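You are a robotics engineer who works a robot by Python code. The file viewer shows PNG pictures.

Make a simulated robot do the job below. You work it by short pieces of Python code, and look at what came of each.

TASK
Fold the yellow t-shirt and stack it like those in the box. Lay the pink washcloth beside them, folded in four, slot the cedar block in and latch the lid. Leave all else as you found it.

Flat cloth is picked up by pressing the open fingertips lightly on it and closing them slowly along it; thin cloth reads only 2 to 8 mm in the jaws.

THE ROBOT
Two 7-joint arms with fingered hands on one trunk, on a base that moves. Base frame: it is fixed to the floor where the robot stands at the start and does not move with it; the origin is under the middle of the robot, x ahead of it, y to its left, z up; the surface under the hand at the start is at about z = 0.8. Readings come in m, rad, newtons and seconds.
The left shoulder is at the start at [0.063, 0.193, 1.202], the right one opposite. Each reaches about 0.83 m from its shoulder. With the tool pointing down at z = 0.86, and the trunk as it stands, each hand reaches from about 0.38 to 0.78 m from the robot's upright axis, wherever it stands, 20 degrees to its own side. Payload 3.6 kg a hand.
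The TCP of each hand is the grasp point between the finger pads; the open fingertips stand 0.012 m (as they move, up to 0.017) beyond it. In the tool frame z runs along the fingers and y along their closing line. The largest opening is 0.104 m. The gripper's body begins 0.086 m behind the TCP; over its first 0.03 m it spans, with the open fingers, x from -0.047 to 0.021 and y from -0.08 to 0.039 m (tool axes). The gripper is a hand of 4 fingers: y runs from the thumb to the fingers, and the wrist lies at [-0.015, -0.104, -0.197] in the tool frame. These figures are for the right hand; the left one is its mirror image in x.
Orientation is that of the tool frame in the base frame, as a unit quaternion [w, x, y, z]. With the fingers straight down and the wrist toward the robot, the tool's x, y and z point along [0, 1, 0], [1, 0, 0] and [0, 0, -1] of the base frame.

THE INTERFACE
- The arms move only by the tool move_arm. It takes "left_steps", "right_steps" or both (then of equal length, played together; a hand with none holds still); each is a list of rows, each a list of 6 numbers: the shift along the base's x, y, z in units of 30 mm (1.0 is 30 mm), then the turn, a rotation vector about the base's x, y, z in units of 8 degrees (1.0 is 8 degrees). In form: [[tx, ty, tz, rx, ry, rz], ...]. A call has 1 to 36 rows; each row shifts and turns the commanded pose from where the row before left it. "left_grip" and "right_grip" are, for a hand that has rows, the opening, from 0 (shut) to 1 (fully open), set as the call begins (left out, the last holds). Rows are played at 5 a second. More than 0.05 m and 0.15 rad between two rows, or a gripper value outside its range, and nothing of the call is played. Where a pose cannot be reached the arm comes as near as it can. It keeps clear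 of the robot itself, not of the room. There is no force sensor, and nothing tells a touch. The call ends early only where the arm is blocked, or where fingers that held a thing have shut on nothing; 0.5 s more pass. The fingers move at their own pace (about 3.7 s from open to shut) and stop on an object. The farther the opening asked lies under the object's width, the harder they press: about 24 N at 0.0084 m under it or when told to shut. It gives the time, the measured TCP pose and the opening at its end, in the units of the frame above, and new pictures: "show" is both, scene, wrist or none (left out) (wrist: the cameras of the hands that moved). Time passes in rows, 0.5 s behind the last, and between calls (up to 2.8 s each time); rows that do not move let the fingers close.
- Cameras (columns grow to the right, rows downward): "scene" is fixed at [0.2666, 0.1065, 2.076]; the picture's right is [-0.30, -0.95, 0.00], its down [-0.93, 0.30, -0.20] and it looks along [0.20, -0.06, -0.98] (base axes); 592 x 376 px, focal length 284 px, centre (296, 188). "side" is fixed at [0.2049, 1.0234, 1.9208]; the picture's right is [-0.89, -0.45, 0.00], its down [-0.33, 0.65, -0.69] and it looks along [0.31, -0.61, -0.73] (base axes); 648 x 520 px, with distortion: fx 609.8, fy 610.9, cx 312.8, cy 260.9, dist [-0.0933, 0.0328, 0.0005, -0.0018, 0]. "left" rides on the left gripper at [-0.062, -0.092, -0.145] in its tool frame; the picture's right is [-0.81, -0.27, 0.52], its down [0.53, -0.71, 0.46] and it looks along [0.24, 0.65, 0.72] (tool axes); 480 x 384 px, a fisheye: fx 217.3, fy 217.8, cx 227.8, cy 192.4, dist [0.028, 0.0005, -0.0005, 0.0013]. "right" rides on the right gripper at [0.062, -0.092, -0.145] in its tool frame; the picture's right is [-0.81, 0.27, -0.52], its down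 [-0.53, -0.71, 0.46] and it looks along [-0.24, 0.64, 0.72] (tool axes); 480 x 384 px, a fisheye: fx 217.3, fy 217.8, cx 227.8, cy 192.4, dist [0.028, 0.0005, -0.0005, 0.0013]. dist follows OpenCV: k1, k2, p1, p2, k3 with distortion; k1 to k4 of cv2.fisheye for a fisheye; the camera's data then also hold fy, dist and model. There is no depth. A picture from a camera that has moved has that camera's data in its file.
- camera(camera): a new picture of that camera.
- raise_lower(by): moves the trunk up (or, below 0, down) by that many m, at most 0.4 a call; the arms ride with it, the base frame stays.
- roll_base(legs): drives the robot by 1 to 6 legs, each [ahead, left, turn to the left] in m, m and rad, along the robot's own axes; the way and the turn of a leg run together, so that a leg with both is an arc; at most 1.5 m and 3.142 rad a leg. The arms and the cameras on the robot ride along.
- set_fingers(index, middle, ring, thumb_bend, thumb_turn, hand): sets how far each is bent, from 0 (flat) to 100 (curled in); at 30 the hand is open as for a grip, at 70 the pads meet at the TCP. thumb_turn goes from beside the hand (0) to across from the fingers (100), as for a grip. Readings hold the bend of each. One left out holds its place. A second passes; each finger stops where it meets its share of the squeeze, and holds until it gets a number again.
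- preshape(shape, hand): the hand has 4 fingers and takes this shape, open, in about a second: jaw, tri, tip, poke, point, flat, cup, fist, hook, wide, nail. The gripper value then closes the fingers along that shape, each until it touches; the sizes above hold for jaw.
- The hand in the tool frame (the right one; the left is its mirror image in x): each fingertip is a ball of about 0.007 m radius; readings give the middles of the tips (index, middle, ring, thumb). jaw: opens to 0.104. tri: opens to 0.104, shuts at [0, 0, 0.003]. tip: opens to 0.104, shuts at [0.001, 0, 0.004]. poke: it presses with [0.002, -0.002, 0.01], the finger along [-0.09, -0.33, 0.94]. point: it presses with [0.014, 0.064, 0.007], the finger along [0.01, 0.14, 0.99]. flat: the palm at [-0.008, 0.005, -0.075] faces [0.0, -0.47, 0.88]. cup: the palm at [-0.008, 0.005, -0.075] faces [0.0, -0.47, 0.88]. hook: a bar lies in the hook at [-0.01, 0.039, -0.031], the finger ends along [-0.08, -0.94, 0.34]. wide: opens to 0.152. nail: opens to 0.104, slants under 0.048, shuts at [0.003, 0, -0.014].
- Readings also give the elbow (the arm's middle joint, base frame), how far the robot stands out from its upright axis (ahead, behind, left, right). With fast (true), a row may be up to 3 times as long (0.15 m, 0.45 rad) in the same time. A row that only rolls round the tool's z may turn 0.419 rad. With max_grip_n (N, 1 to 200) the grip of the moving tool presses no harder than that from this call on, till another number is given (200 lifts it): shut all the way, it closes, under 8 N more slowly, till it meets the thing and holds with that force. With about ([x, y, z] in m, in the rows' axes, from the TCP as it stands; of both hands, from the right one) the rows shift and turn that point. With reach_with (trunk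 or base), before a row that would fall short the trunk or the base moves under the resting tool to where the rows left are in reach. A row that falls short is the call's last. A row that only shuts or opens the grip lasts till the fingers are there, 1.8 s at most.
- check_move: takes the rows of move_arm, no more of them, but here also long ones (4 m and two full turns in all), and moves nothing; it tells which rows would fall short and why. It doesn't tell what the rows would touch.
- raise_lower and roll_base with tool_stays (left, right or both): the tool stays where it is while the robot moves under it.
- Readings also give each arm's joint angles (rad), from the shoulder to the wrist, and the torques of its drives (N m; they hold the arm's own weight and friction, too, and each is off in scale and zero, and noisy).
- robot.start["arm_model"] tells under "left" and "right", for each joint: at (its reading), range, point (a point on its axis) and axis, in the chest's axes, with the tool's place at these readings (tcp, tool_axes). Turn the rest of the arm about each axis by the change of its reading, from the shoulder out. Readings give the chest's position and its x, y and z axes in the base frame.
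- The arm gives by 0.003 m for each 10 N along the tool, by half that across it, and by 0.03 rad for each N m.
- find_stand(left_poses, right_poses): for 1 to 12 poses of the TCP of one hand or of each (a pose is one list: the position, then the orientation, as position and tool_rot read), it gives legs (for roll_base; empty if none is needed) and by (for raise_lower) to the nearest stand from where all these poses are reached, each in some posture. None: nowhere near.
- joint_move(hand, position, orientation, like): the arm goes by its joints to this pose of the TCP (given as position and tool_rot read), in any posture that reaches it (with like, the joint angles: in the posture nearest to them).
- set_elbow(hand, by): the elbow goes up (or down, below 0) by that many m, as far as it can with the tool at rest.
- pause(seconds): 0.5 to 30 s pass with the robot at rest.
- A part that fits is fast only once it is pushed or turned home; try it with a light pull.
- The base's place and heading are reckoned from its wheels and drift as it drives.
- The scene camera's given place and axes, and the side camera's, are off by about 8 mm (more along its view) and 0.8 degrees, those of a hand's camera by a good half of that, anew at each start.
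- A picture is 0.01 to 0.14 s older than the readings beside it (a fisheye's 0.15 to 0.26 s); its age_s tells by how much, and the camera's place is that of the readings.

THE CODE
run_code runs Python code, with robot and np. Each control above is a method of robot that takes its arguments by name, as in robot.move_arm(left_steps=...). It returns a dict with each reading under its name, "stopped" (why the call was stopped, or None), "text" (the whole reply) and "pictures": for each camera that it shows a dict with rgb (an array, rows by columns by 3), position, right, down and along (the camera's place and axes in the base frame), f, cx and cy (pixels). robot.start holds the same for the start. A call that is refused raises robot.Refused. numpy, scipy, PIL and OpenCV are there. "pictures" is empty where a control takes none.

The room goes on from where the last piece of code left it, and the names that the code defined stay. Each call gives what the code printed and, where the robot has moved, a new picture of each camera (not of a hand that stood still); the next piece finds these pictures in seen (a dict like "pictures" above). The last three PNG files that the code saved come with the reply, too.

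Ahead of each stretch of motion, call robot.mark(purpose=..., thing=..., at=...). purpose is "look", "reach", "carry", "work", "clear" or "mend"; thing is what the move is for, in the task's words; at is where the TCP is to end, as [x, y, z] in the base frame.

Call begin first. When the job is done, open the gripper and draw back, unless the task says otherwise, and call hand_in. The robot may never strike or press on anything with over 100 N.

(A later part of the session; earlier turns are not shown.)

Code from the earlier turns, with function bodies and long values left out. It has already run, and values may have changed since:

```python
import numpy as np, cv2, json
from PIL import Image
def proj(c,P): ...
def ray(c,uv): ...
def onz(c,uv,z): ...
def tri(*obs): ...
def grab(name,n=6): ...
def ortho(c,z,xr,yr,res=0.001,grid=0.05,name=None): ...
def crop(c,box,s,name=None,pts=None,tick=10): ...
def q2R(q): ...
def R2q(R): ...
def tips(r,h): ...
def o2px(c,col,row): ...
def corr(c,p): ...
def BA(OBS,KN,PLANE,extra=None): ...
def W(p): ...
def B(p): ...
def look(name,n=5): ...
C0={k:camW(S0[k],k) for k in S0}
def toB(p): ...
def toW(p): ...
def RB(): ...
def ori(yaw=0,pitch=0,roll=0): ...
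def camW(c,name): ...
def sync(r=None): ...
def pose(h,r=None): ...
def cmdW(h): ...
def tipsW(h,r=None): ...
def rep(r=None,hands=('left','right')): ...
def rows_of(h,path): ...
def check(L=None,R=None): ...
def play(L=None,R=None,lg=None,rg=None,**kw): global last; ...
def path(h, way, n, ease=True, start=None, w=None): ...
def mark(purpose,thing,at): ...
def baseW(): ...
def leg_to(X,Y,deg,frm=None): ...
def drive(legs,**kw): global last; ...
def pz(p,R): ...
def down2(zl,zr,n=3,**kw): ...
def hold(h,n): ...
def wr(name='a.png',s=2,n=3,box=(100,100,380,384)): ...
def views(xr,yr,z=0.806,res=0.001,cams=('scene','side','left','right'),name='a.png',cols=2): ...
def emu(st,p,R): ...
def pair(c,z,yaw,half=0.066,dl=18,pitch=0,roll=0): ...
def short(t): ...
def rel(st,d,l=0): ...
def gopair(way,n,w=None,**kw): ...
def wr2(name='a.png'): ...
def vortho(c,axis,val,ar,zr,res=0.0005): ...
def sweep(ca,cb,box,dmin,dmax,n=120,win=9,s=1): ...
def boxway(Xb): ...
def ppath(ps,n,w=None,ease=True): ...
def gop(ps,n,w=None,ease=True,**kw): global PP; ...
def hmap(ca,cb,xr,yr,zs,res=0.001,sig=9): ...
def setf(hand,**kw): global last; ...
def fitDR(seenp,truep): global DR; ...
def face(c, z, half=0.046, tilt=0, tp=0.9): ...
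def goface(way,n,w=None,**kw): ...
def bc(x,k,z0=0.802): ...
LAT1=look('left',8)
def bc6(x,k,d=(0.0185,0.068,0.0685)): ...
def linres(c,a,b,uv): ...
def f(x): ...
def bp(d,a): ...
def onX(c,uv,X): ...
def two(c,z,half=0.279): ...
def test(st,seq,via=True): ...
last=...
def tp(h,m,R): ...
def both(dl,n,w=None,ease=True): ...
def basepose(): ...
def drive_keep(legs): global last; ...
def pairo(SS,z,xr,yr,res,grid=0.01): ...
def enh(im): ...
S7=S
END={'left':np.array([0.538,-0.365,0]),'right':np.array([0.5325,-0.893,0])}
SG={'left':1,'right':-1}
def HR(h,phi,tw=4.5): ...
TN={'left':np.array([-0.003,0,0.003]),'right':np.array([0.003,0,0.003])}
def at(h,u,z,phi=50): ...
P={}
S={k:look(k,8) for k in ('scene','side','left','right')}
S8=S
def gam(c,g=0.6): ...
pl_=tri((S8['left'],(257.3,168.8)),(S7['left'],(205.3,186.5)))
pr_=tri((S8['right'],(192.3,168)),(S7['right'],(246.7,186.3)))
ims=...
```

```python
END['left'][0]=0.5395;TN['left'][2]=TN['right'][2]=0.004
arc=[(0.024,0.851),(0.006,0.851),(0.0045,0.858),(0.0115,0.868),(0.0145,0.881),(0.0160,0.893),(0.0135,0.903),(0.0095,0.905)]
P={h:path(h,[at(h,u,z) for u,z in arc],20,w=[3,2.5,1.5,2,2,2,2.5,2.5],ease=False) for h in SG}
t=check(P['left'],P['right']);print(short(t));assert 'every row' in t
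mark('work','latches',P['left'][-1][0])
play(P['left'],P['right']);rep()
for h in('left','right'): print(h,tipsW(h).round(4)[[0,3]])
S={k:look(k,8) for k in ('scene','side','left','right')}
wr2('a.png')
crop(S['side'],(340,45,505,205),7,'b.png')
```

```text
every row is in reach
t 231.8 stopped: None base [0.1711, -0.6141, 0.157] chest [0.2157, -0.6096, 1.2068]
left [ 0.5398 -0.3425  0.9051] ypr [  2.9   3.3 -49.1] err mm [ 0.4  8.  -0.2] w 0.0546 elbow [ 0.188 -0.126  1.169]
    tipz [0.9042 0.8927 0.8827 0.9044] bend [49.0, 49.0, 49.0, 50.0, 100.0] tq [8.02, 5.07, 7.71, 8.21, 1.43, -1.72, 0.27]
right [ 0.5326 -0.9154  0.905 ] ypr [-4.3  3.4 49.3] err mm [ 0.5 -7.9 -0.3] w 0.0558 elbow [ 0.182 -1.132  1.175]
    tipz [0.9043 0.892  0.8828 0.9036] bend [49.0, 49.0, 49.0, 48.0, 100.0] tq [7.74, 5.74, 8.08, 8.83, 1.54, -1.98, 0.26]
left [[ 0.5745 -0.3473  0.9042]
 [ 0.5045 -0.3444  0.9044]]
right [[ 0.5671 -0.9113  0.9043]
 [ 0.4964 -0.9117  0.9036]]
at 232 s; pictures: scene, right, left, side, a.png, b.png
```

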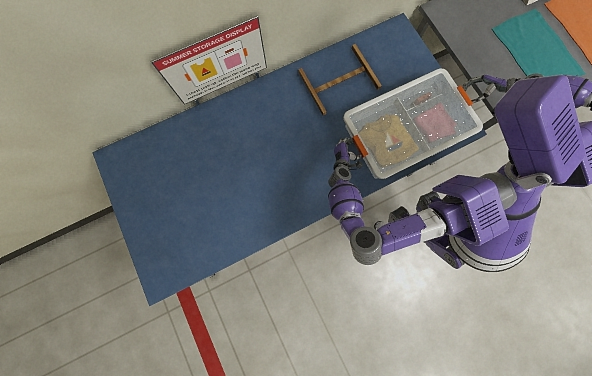

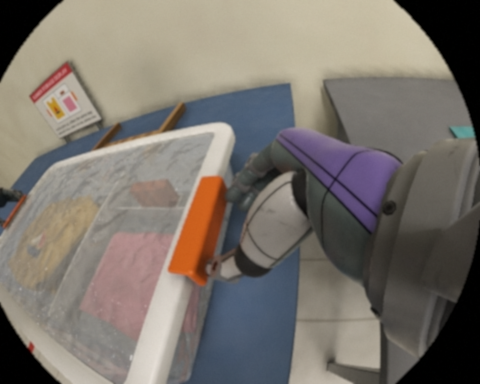

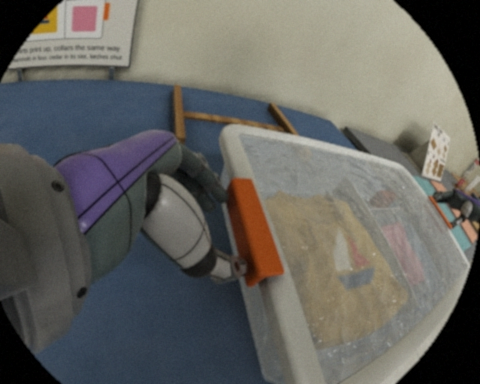

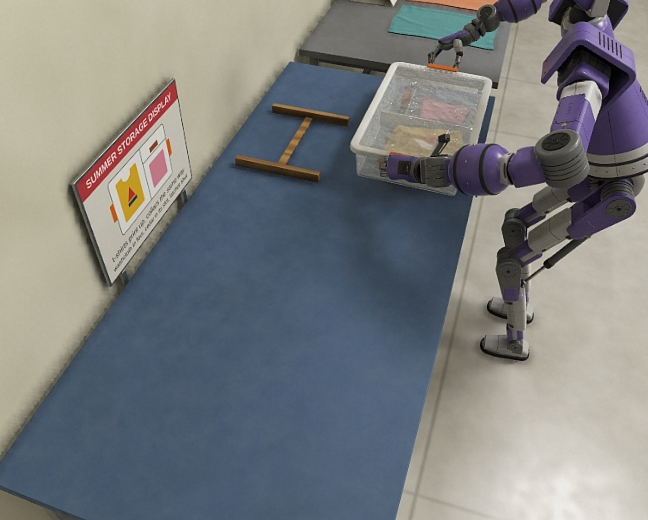

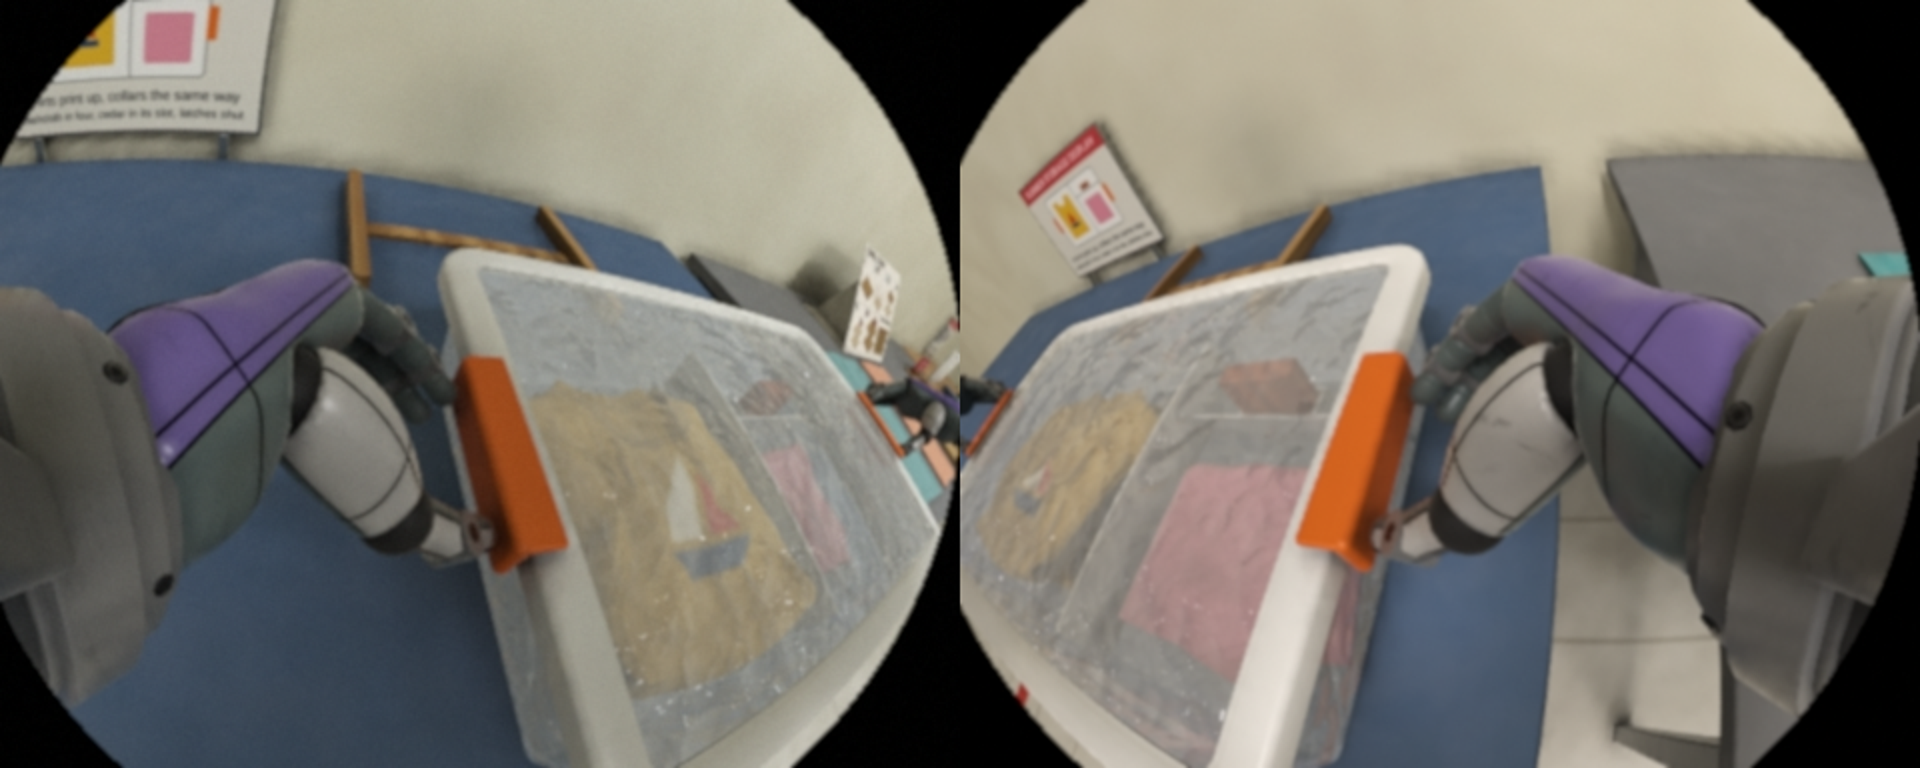

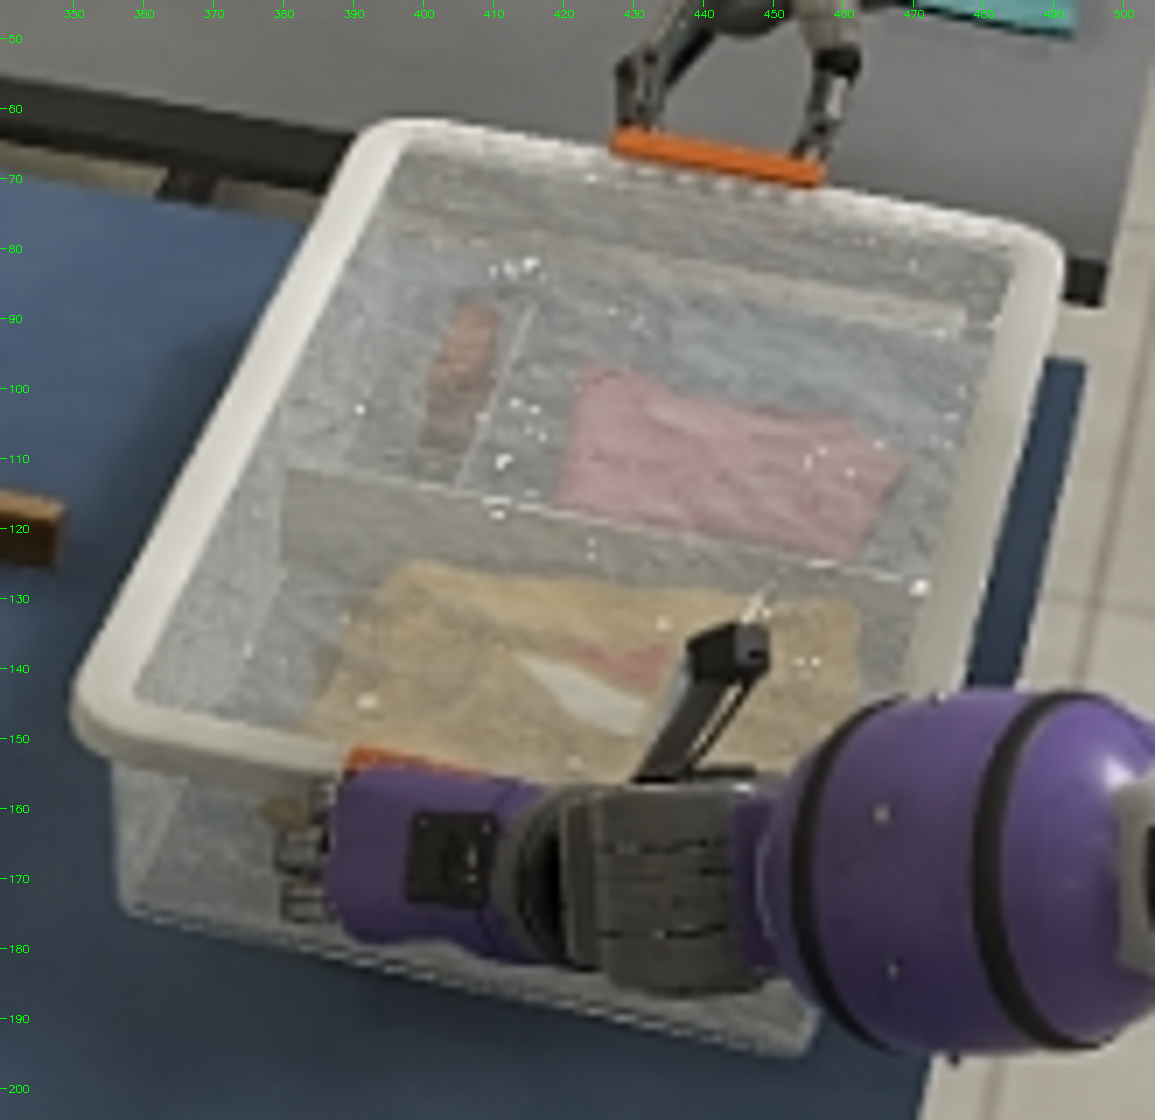

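```python
S9=S
Image.fromarray(np.hstack([crop(gam(S9['left']),(215,165,300,295),8),crop(gam(S9['right']),(155,165,240,295),8)])).save('a.png')
ims=[vortho(gam(S9['left']),'X',0.4905,(-0.40,-0.33),(0.87,0.94),0.00015),vortho(gam(S9['right']),'X',0.4835,(-0.93,-0.86),(0.87,0.94),0.00015)]
ims2=[vortho(gam(S9['left']),'X',0.590,(-0.40,-0.33),(0.87,0.94),0.00015),vortho(gam(S9['right']),'X',0.583,(-0.93,-0.86),(0.87,0.94),0.00015)]
Image.fromarray(np.vstack([np.hstack(ims),np.hstack(ims2)])).save('b.png')
Image.fromarray(np.hstack([crop(gam(S9['left']),(420,185,470,240),14),crop(gam(S9['right']),(0,185,50,240),14)])).save('c.png')
print(S9['left']['position'],S9['right']['position'])
```

```text
[ 0.4497 -0.2792  1.0519] [ 0.442  -0.9783  1.0488]
at 232 s; pictures: a.png, b.png, c.png
```

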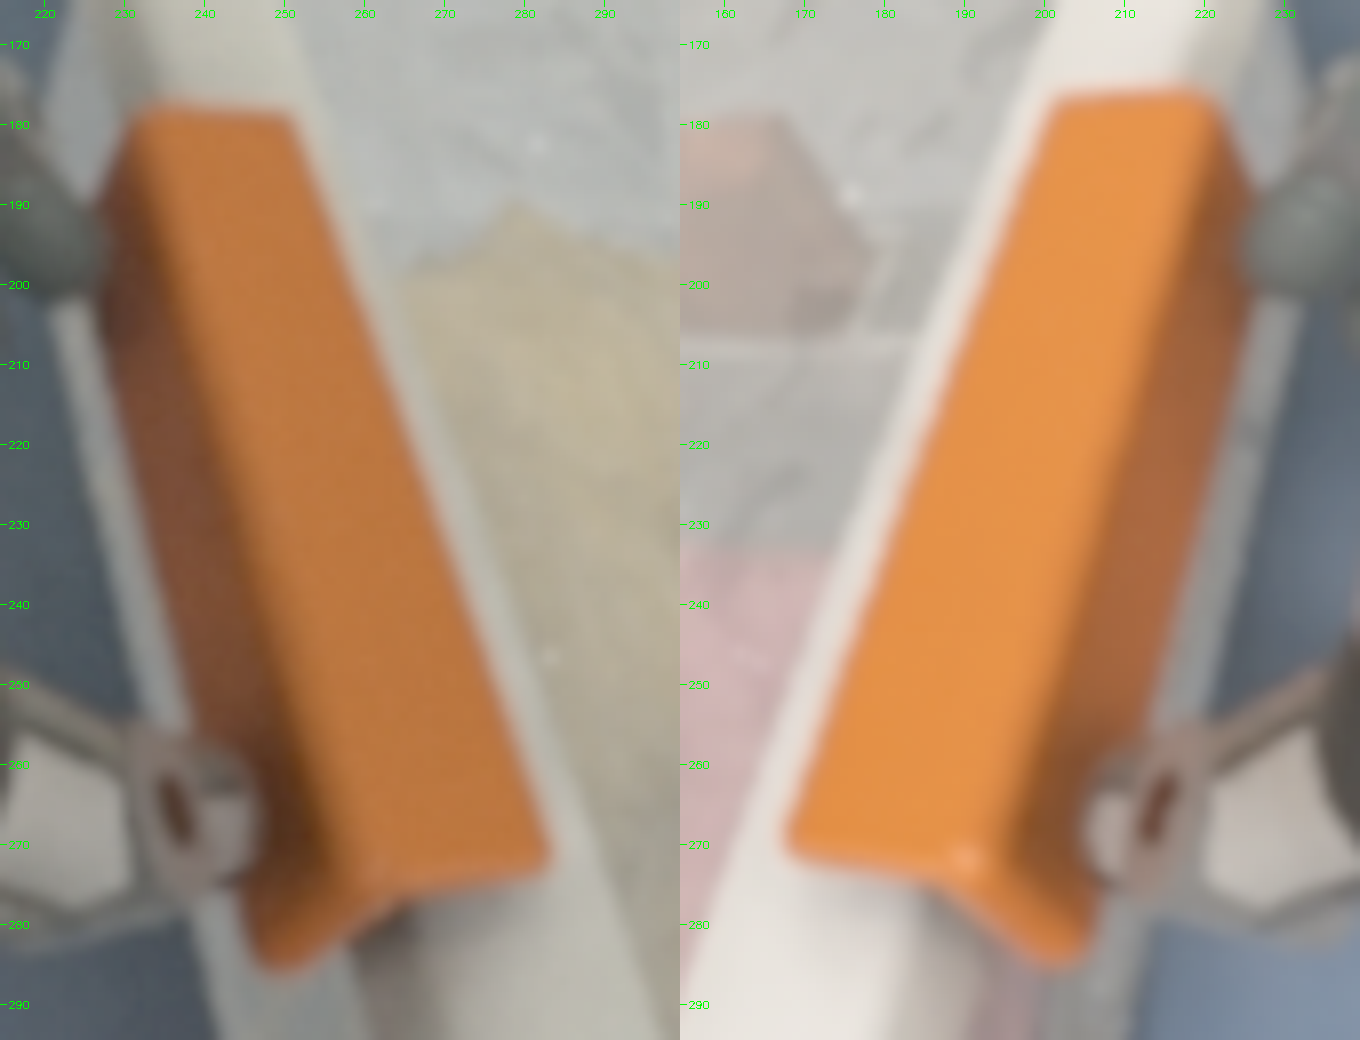

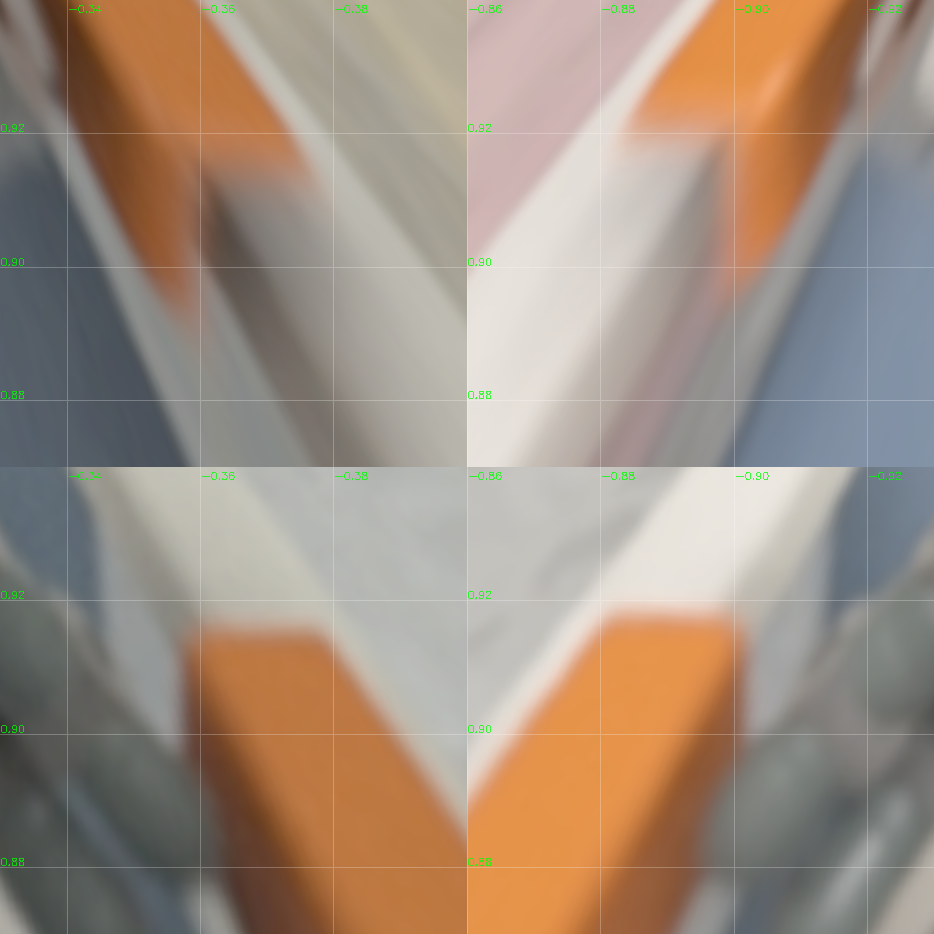

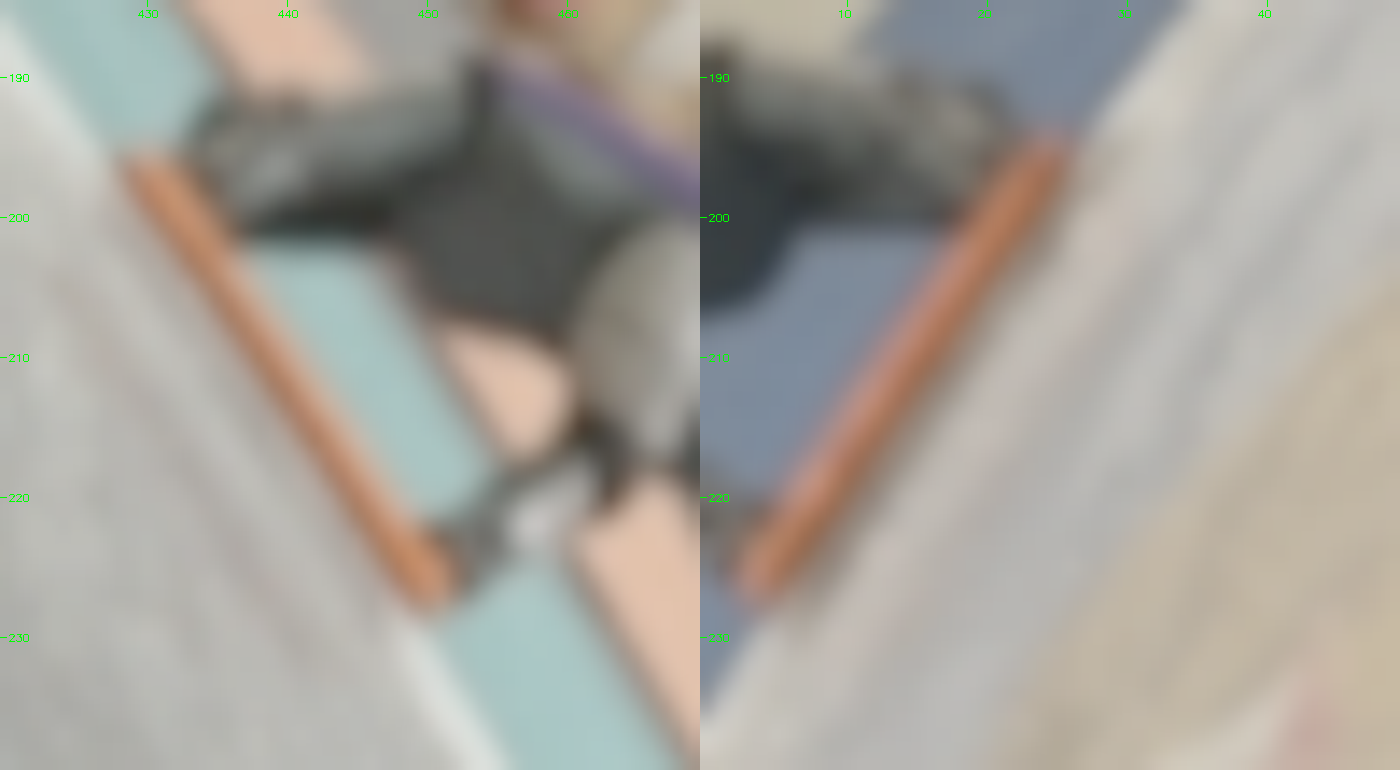

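```python
P={h:path(h,[at(h,0.028,0.906),at(h,0.055,0.925,45)],6) for h in SG}
mark('clear','latches',P['left'][-1][0])
play(P['left'],P['right']);rep()
S={k:look(k,8) for k in ('scene','side','left','right')}
wr2('a.png')
ims=[vortho(gam(S['left']),'X',0.4905,(-0.40,-0.33),(0.87,0.94),0.00015),vortho(gam(S['right']),'X',0.4835,(-0.93,-0.86),(0.87,0.94),0.00015)]
ims2=[vortho(gam(S['left']),'X',0.590,(-0.40,-0.33),(0.87,0.94),0.00015),vortho(gam(S['right']),'X',0.583,(-0.93,-0.86),(0.87,0.94),0.00015)]
Image.fromarray(np.vstack([np.hstack(ims),np.hstack(ims2)])).save('b.png')
```

```text
t 233.4 stopped: None base [0.1711, -0.6141, 0.157] chest [0.2152, -0.6097, 1.2069]
left [ 0.5385 -0.3053  0.9255] ypr [  2.4   3.2 -44.7] err mm [-1.4 -0.3 -0.2] w 0.0546 elbow [ 0.18  -0.123  1.192]
    tipz [0.9255 0.9135 0.9045 0.9258] bend [49.0, 49.0, 49.0, 48.0, 100.0] tq [6.84, 11.74, 6.63, 0.04, 0.05, 0.28, 0.01]
right [ 0.5298 -0.9527  0.9256] ypr [-4.1  3.3 45.2] err mm [-1.9  0.2 -0.1] w 0.0542 elbow [ 0.175 -1.134  1.203]
    tipz [0.9251 0.913  0.9048 0.9258] bend [49.0, 49.0, 49.0, 50.0, 100.0] tq [7.12, 12.67, 6.9, 0.38, 0.41, 0.11, -0.11]
at 233 s; pictures: scene, right, left, side, a.png, b.png
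```

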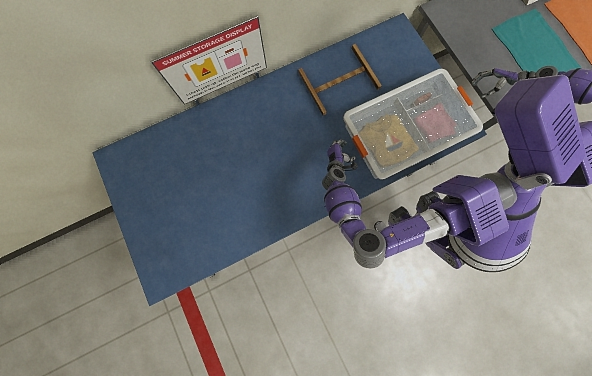

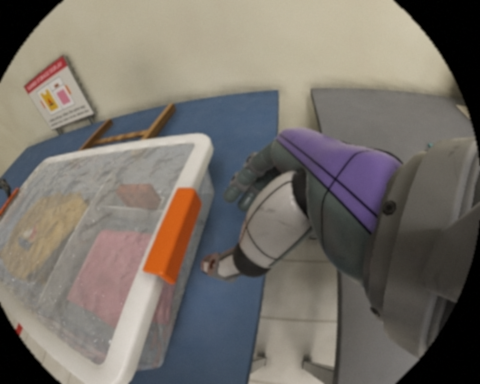

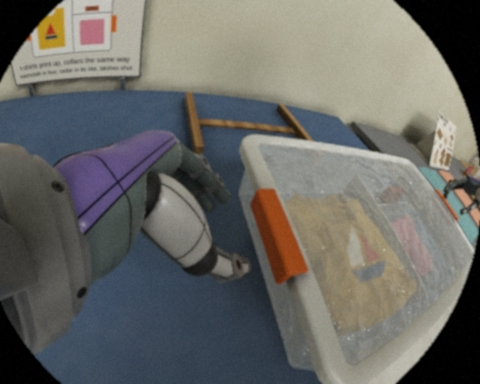

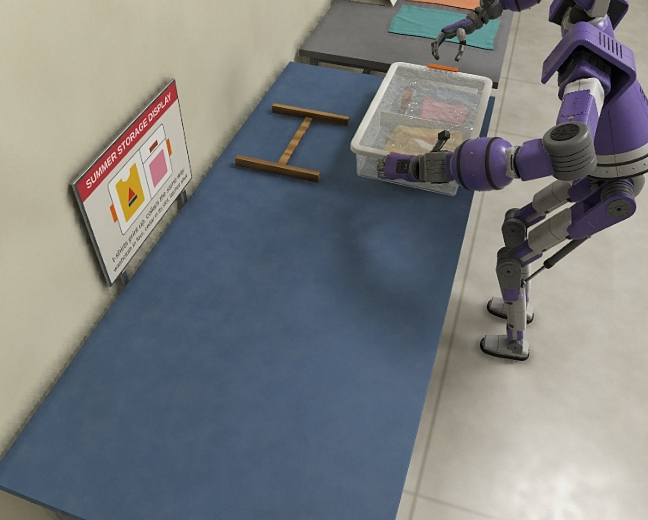

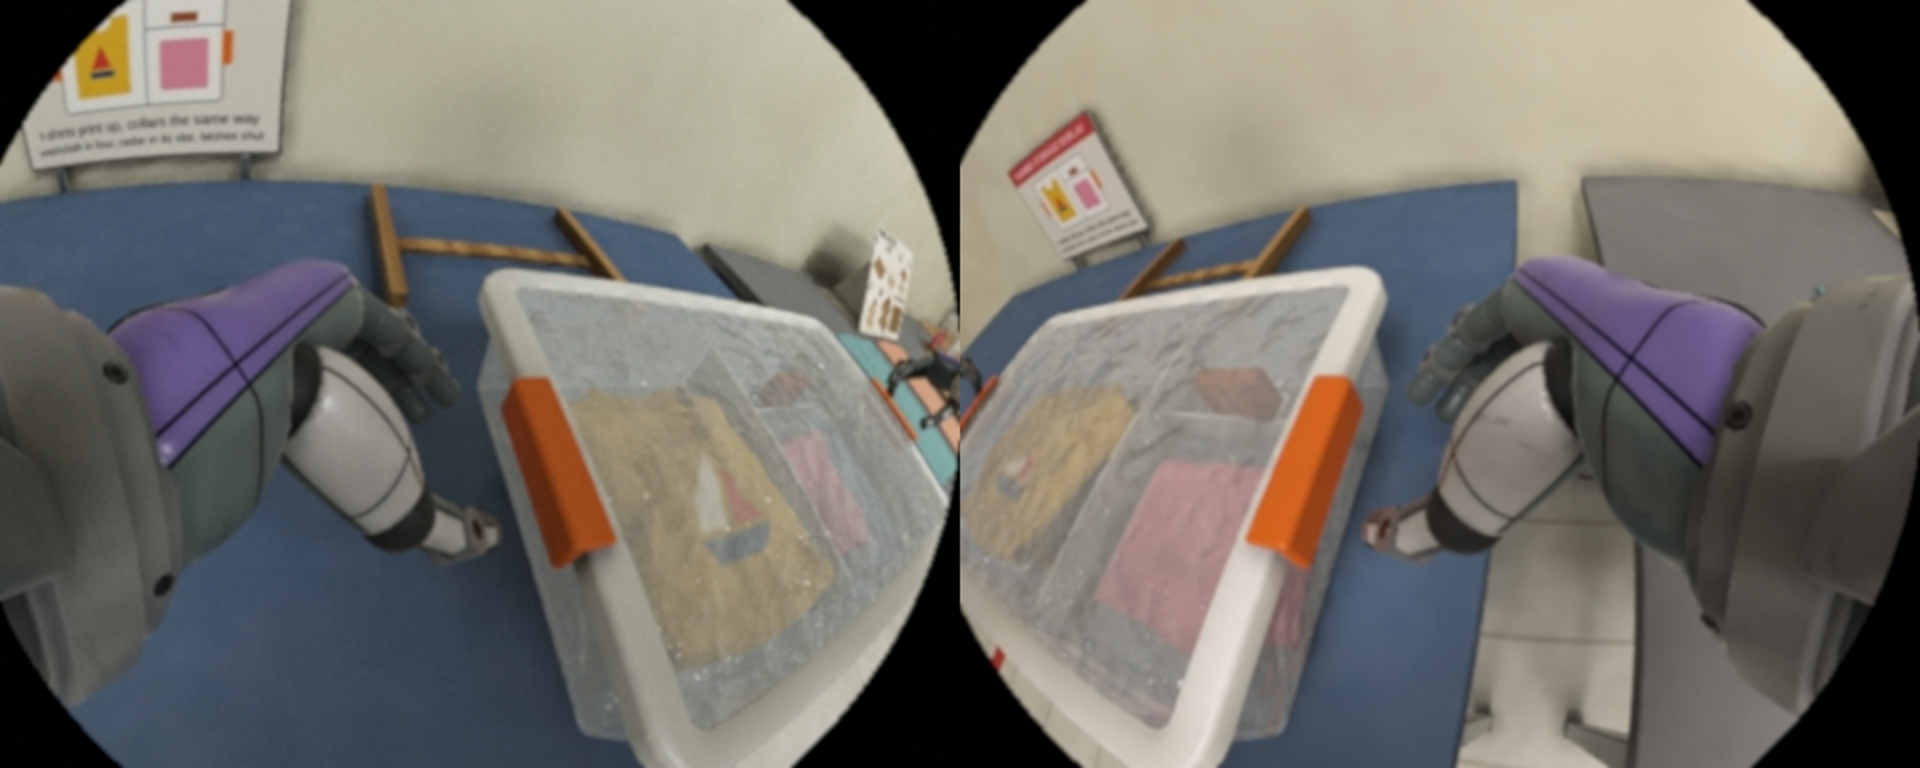

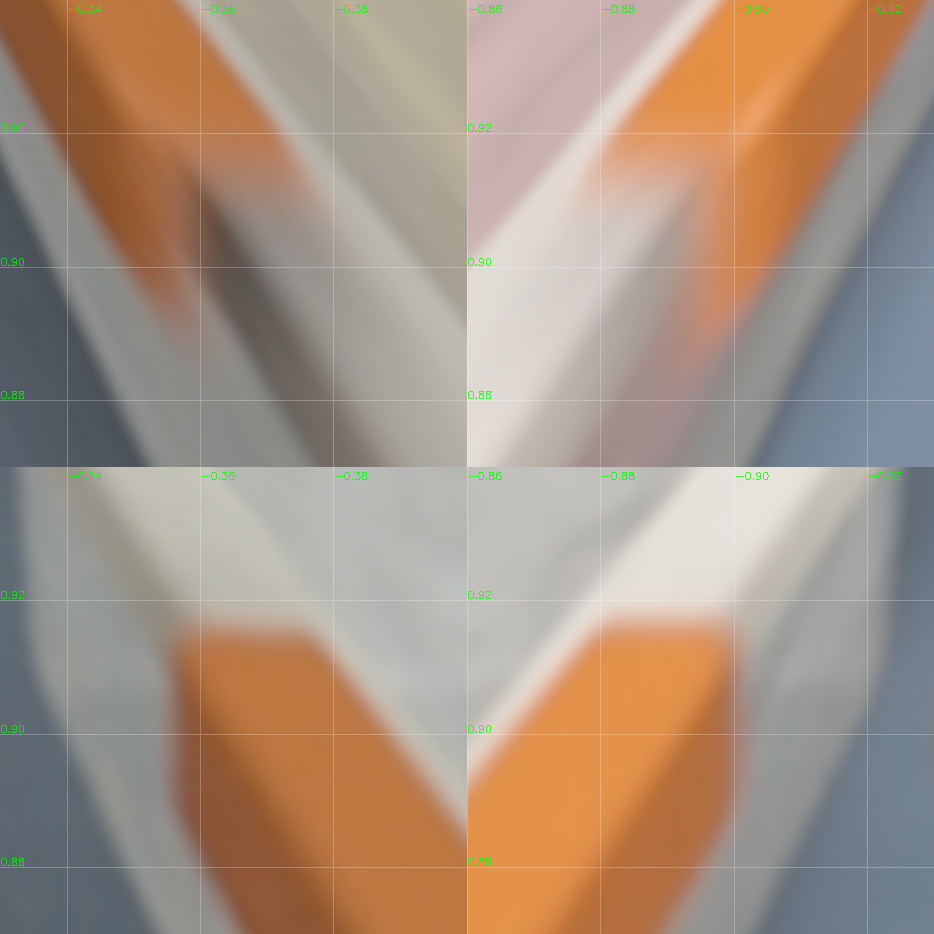

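```python
P={h:path(h,[(END[h]+[-0.03,SG[h]*0.10,1.02],ori(0,0,-SG[h]*20))],11) for h in SG}
t=check(P['left'],P['right']);print(short(t));assert 'every row' in t
mark('clear','lid',P['left'][-1][0])
play(P['left'],P['right'],lg=0.8,rg=0.8);rep()
S={k:look(k,8) for k in ('scene','side','left','right')}
Image.fromarray(np.vstack([C0['scene']['rgb'],S['scene']['rgb']])).resize((1184,1504),Image.BICUBIC).save('a.png')
ims=[ortho(c,z,(0.30,1.12),(-1.0,-0.15),0.001,0.05) for c,z in ((C0['scene'],0.83),(S['scene'],0.83))]
Image.fromarray(np.hstack(ims)).save('b.png')
wr2('c.png')
```

```text
every row is in reach
t 236.1 stopped: None base [0.1711, -0.6141, 0.157] chest [0.2153, -0.6098, 1.2066]
left [ 0.5085 -0.2655  1.0203] ypr [ -0.1   0.  -19.8] err mm [-1.  -0.5  0.3] w 0.1213 elbow [ 0.14  -0.145  1.313]
    tipz [1.0236 1.0173 1.0156 1.0229] bend [26.0, 25.0, 24.0, 0.0, 98.0] tq [5.24, 10.68, 5.81, -2.41, -0.02, 0.7, -0.05]
right [ 0.5012 -0.9927  1.02  ] ypr [-0.2 -0.  20.2] err mm [-1.3  0.3  0. ] w 0.1229 elbow [ 0.148 -1.097  1.346]
    tipz [1.0252 1.0169 1.0155 1.0225] bend [26.0, 25.0, 24.0, 1.0, 98.0] tq [5.78, 11.44, 5.83, -2.31, 0.23, 0.56, -0.07]
at 236 s; pictures: scene, right, left, side, a.png, b.png, c.png
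```

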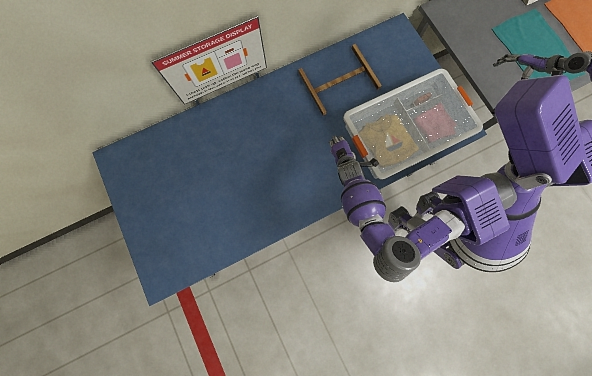

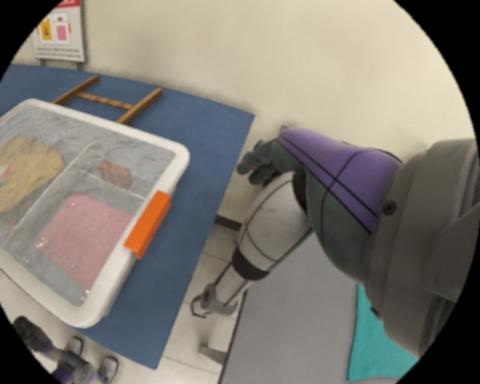

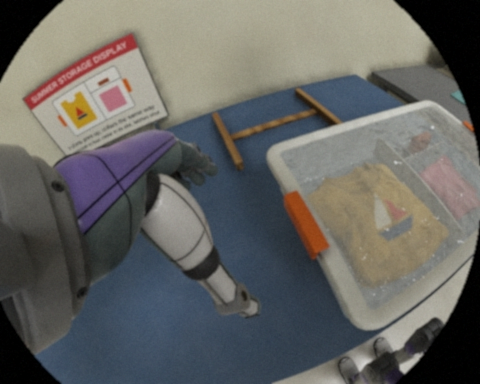

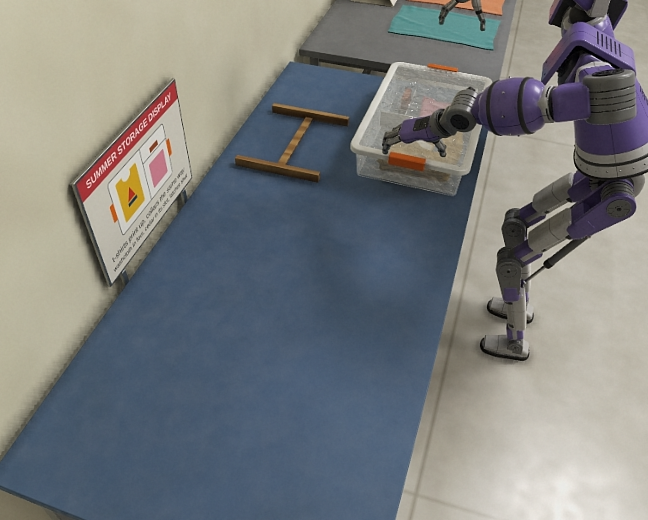

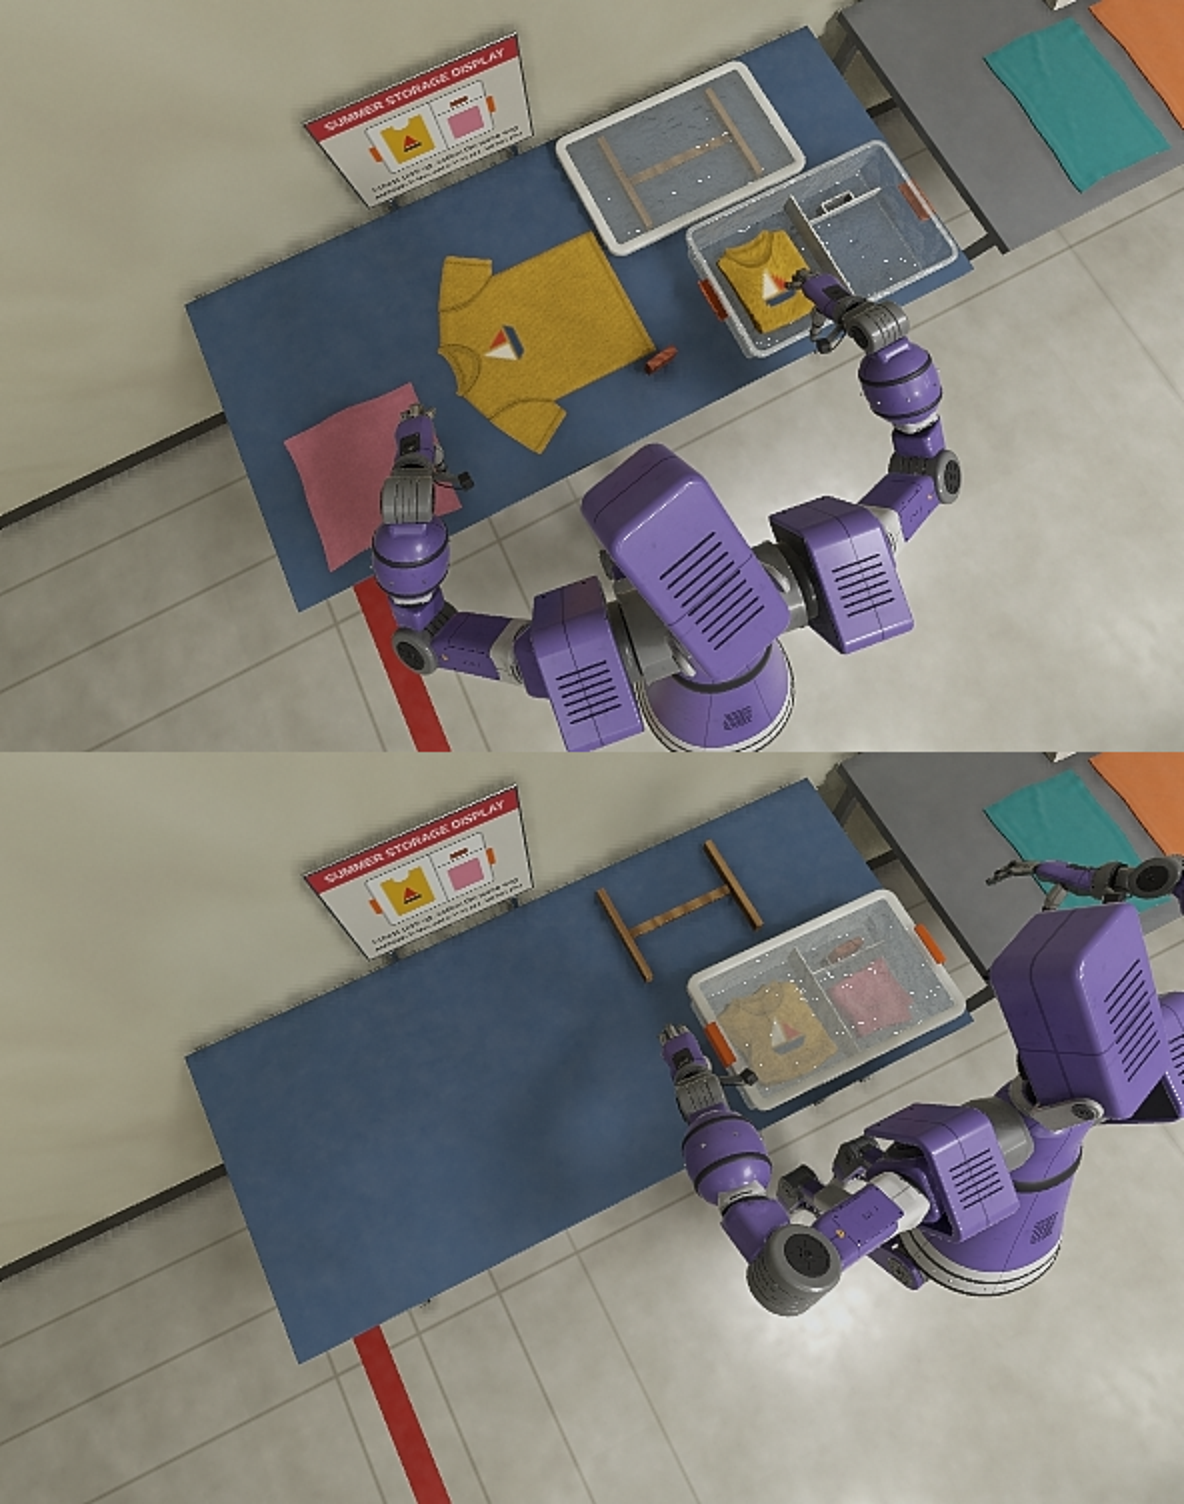

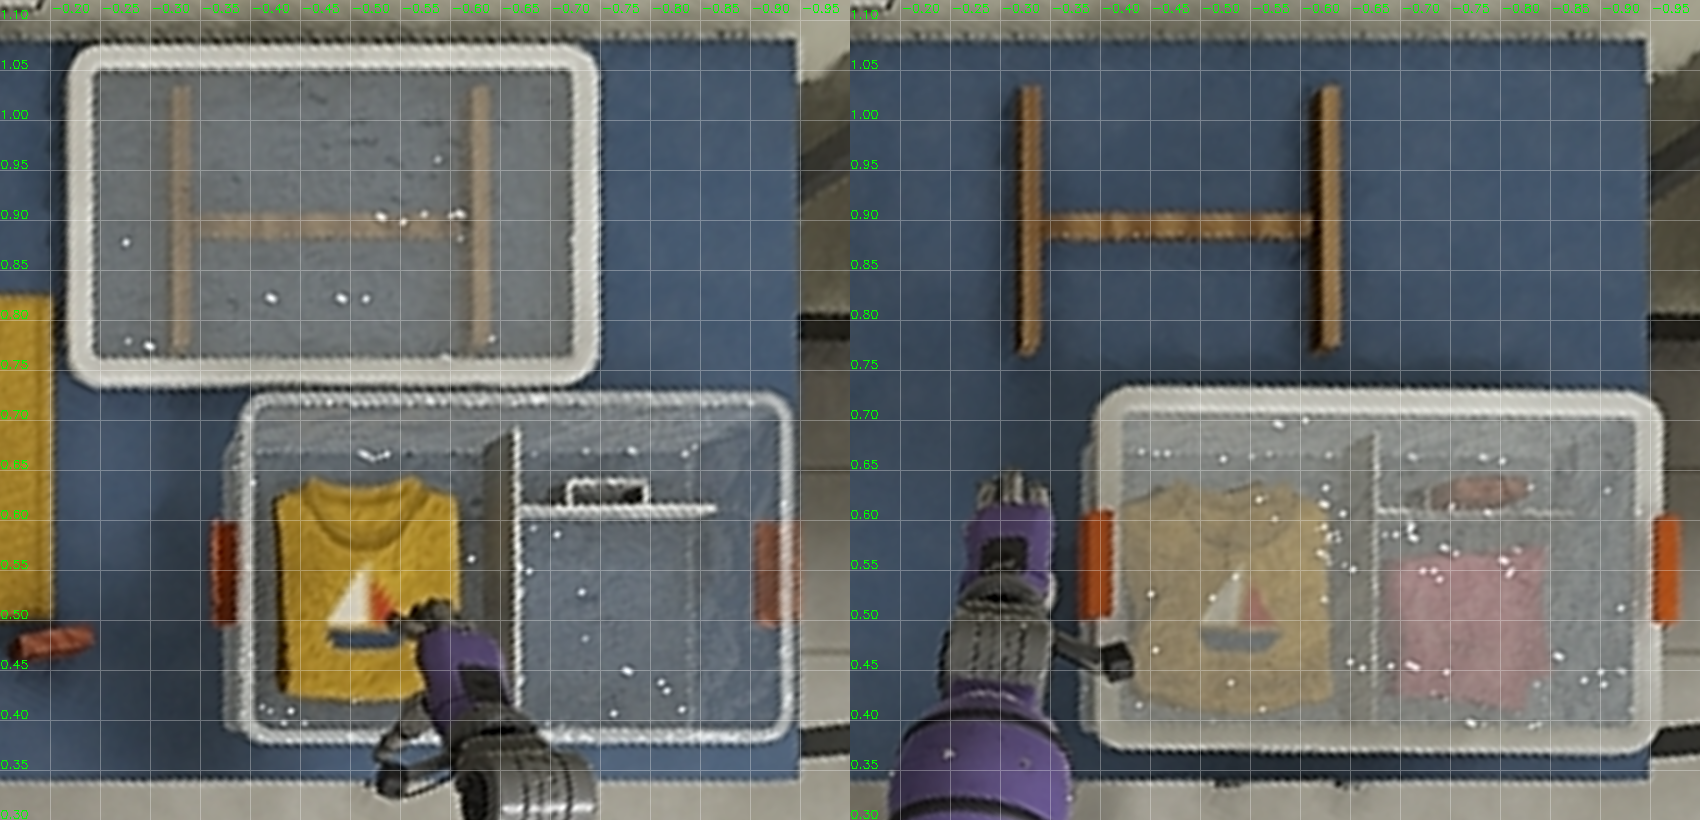

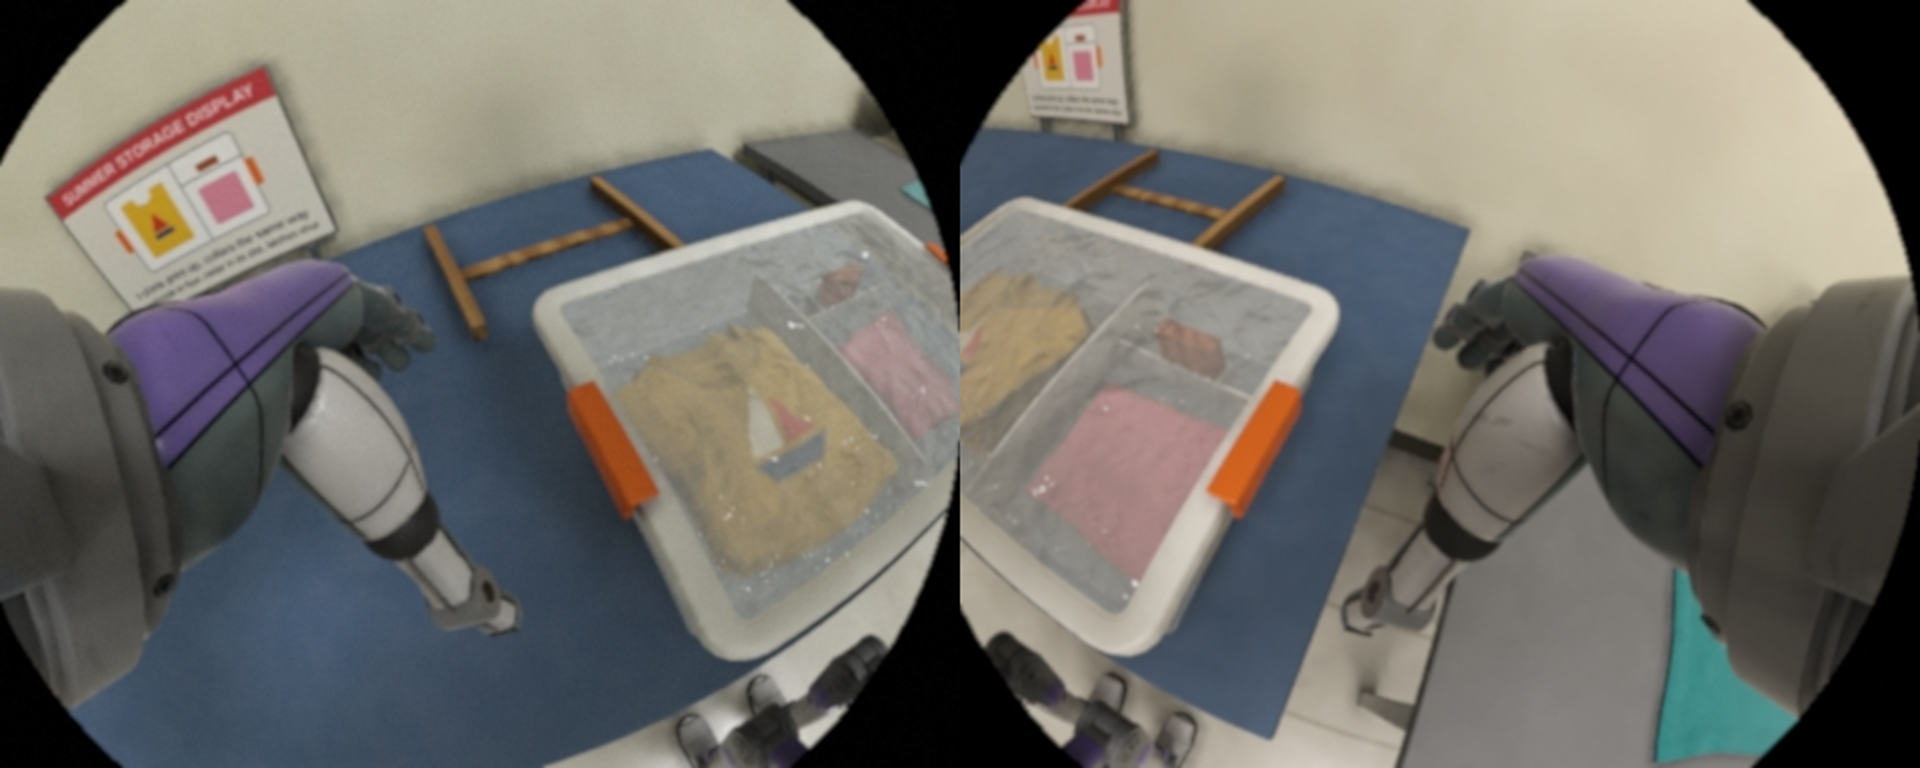

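Request:
hand_in()

```text
Handed in.
```

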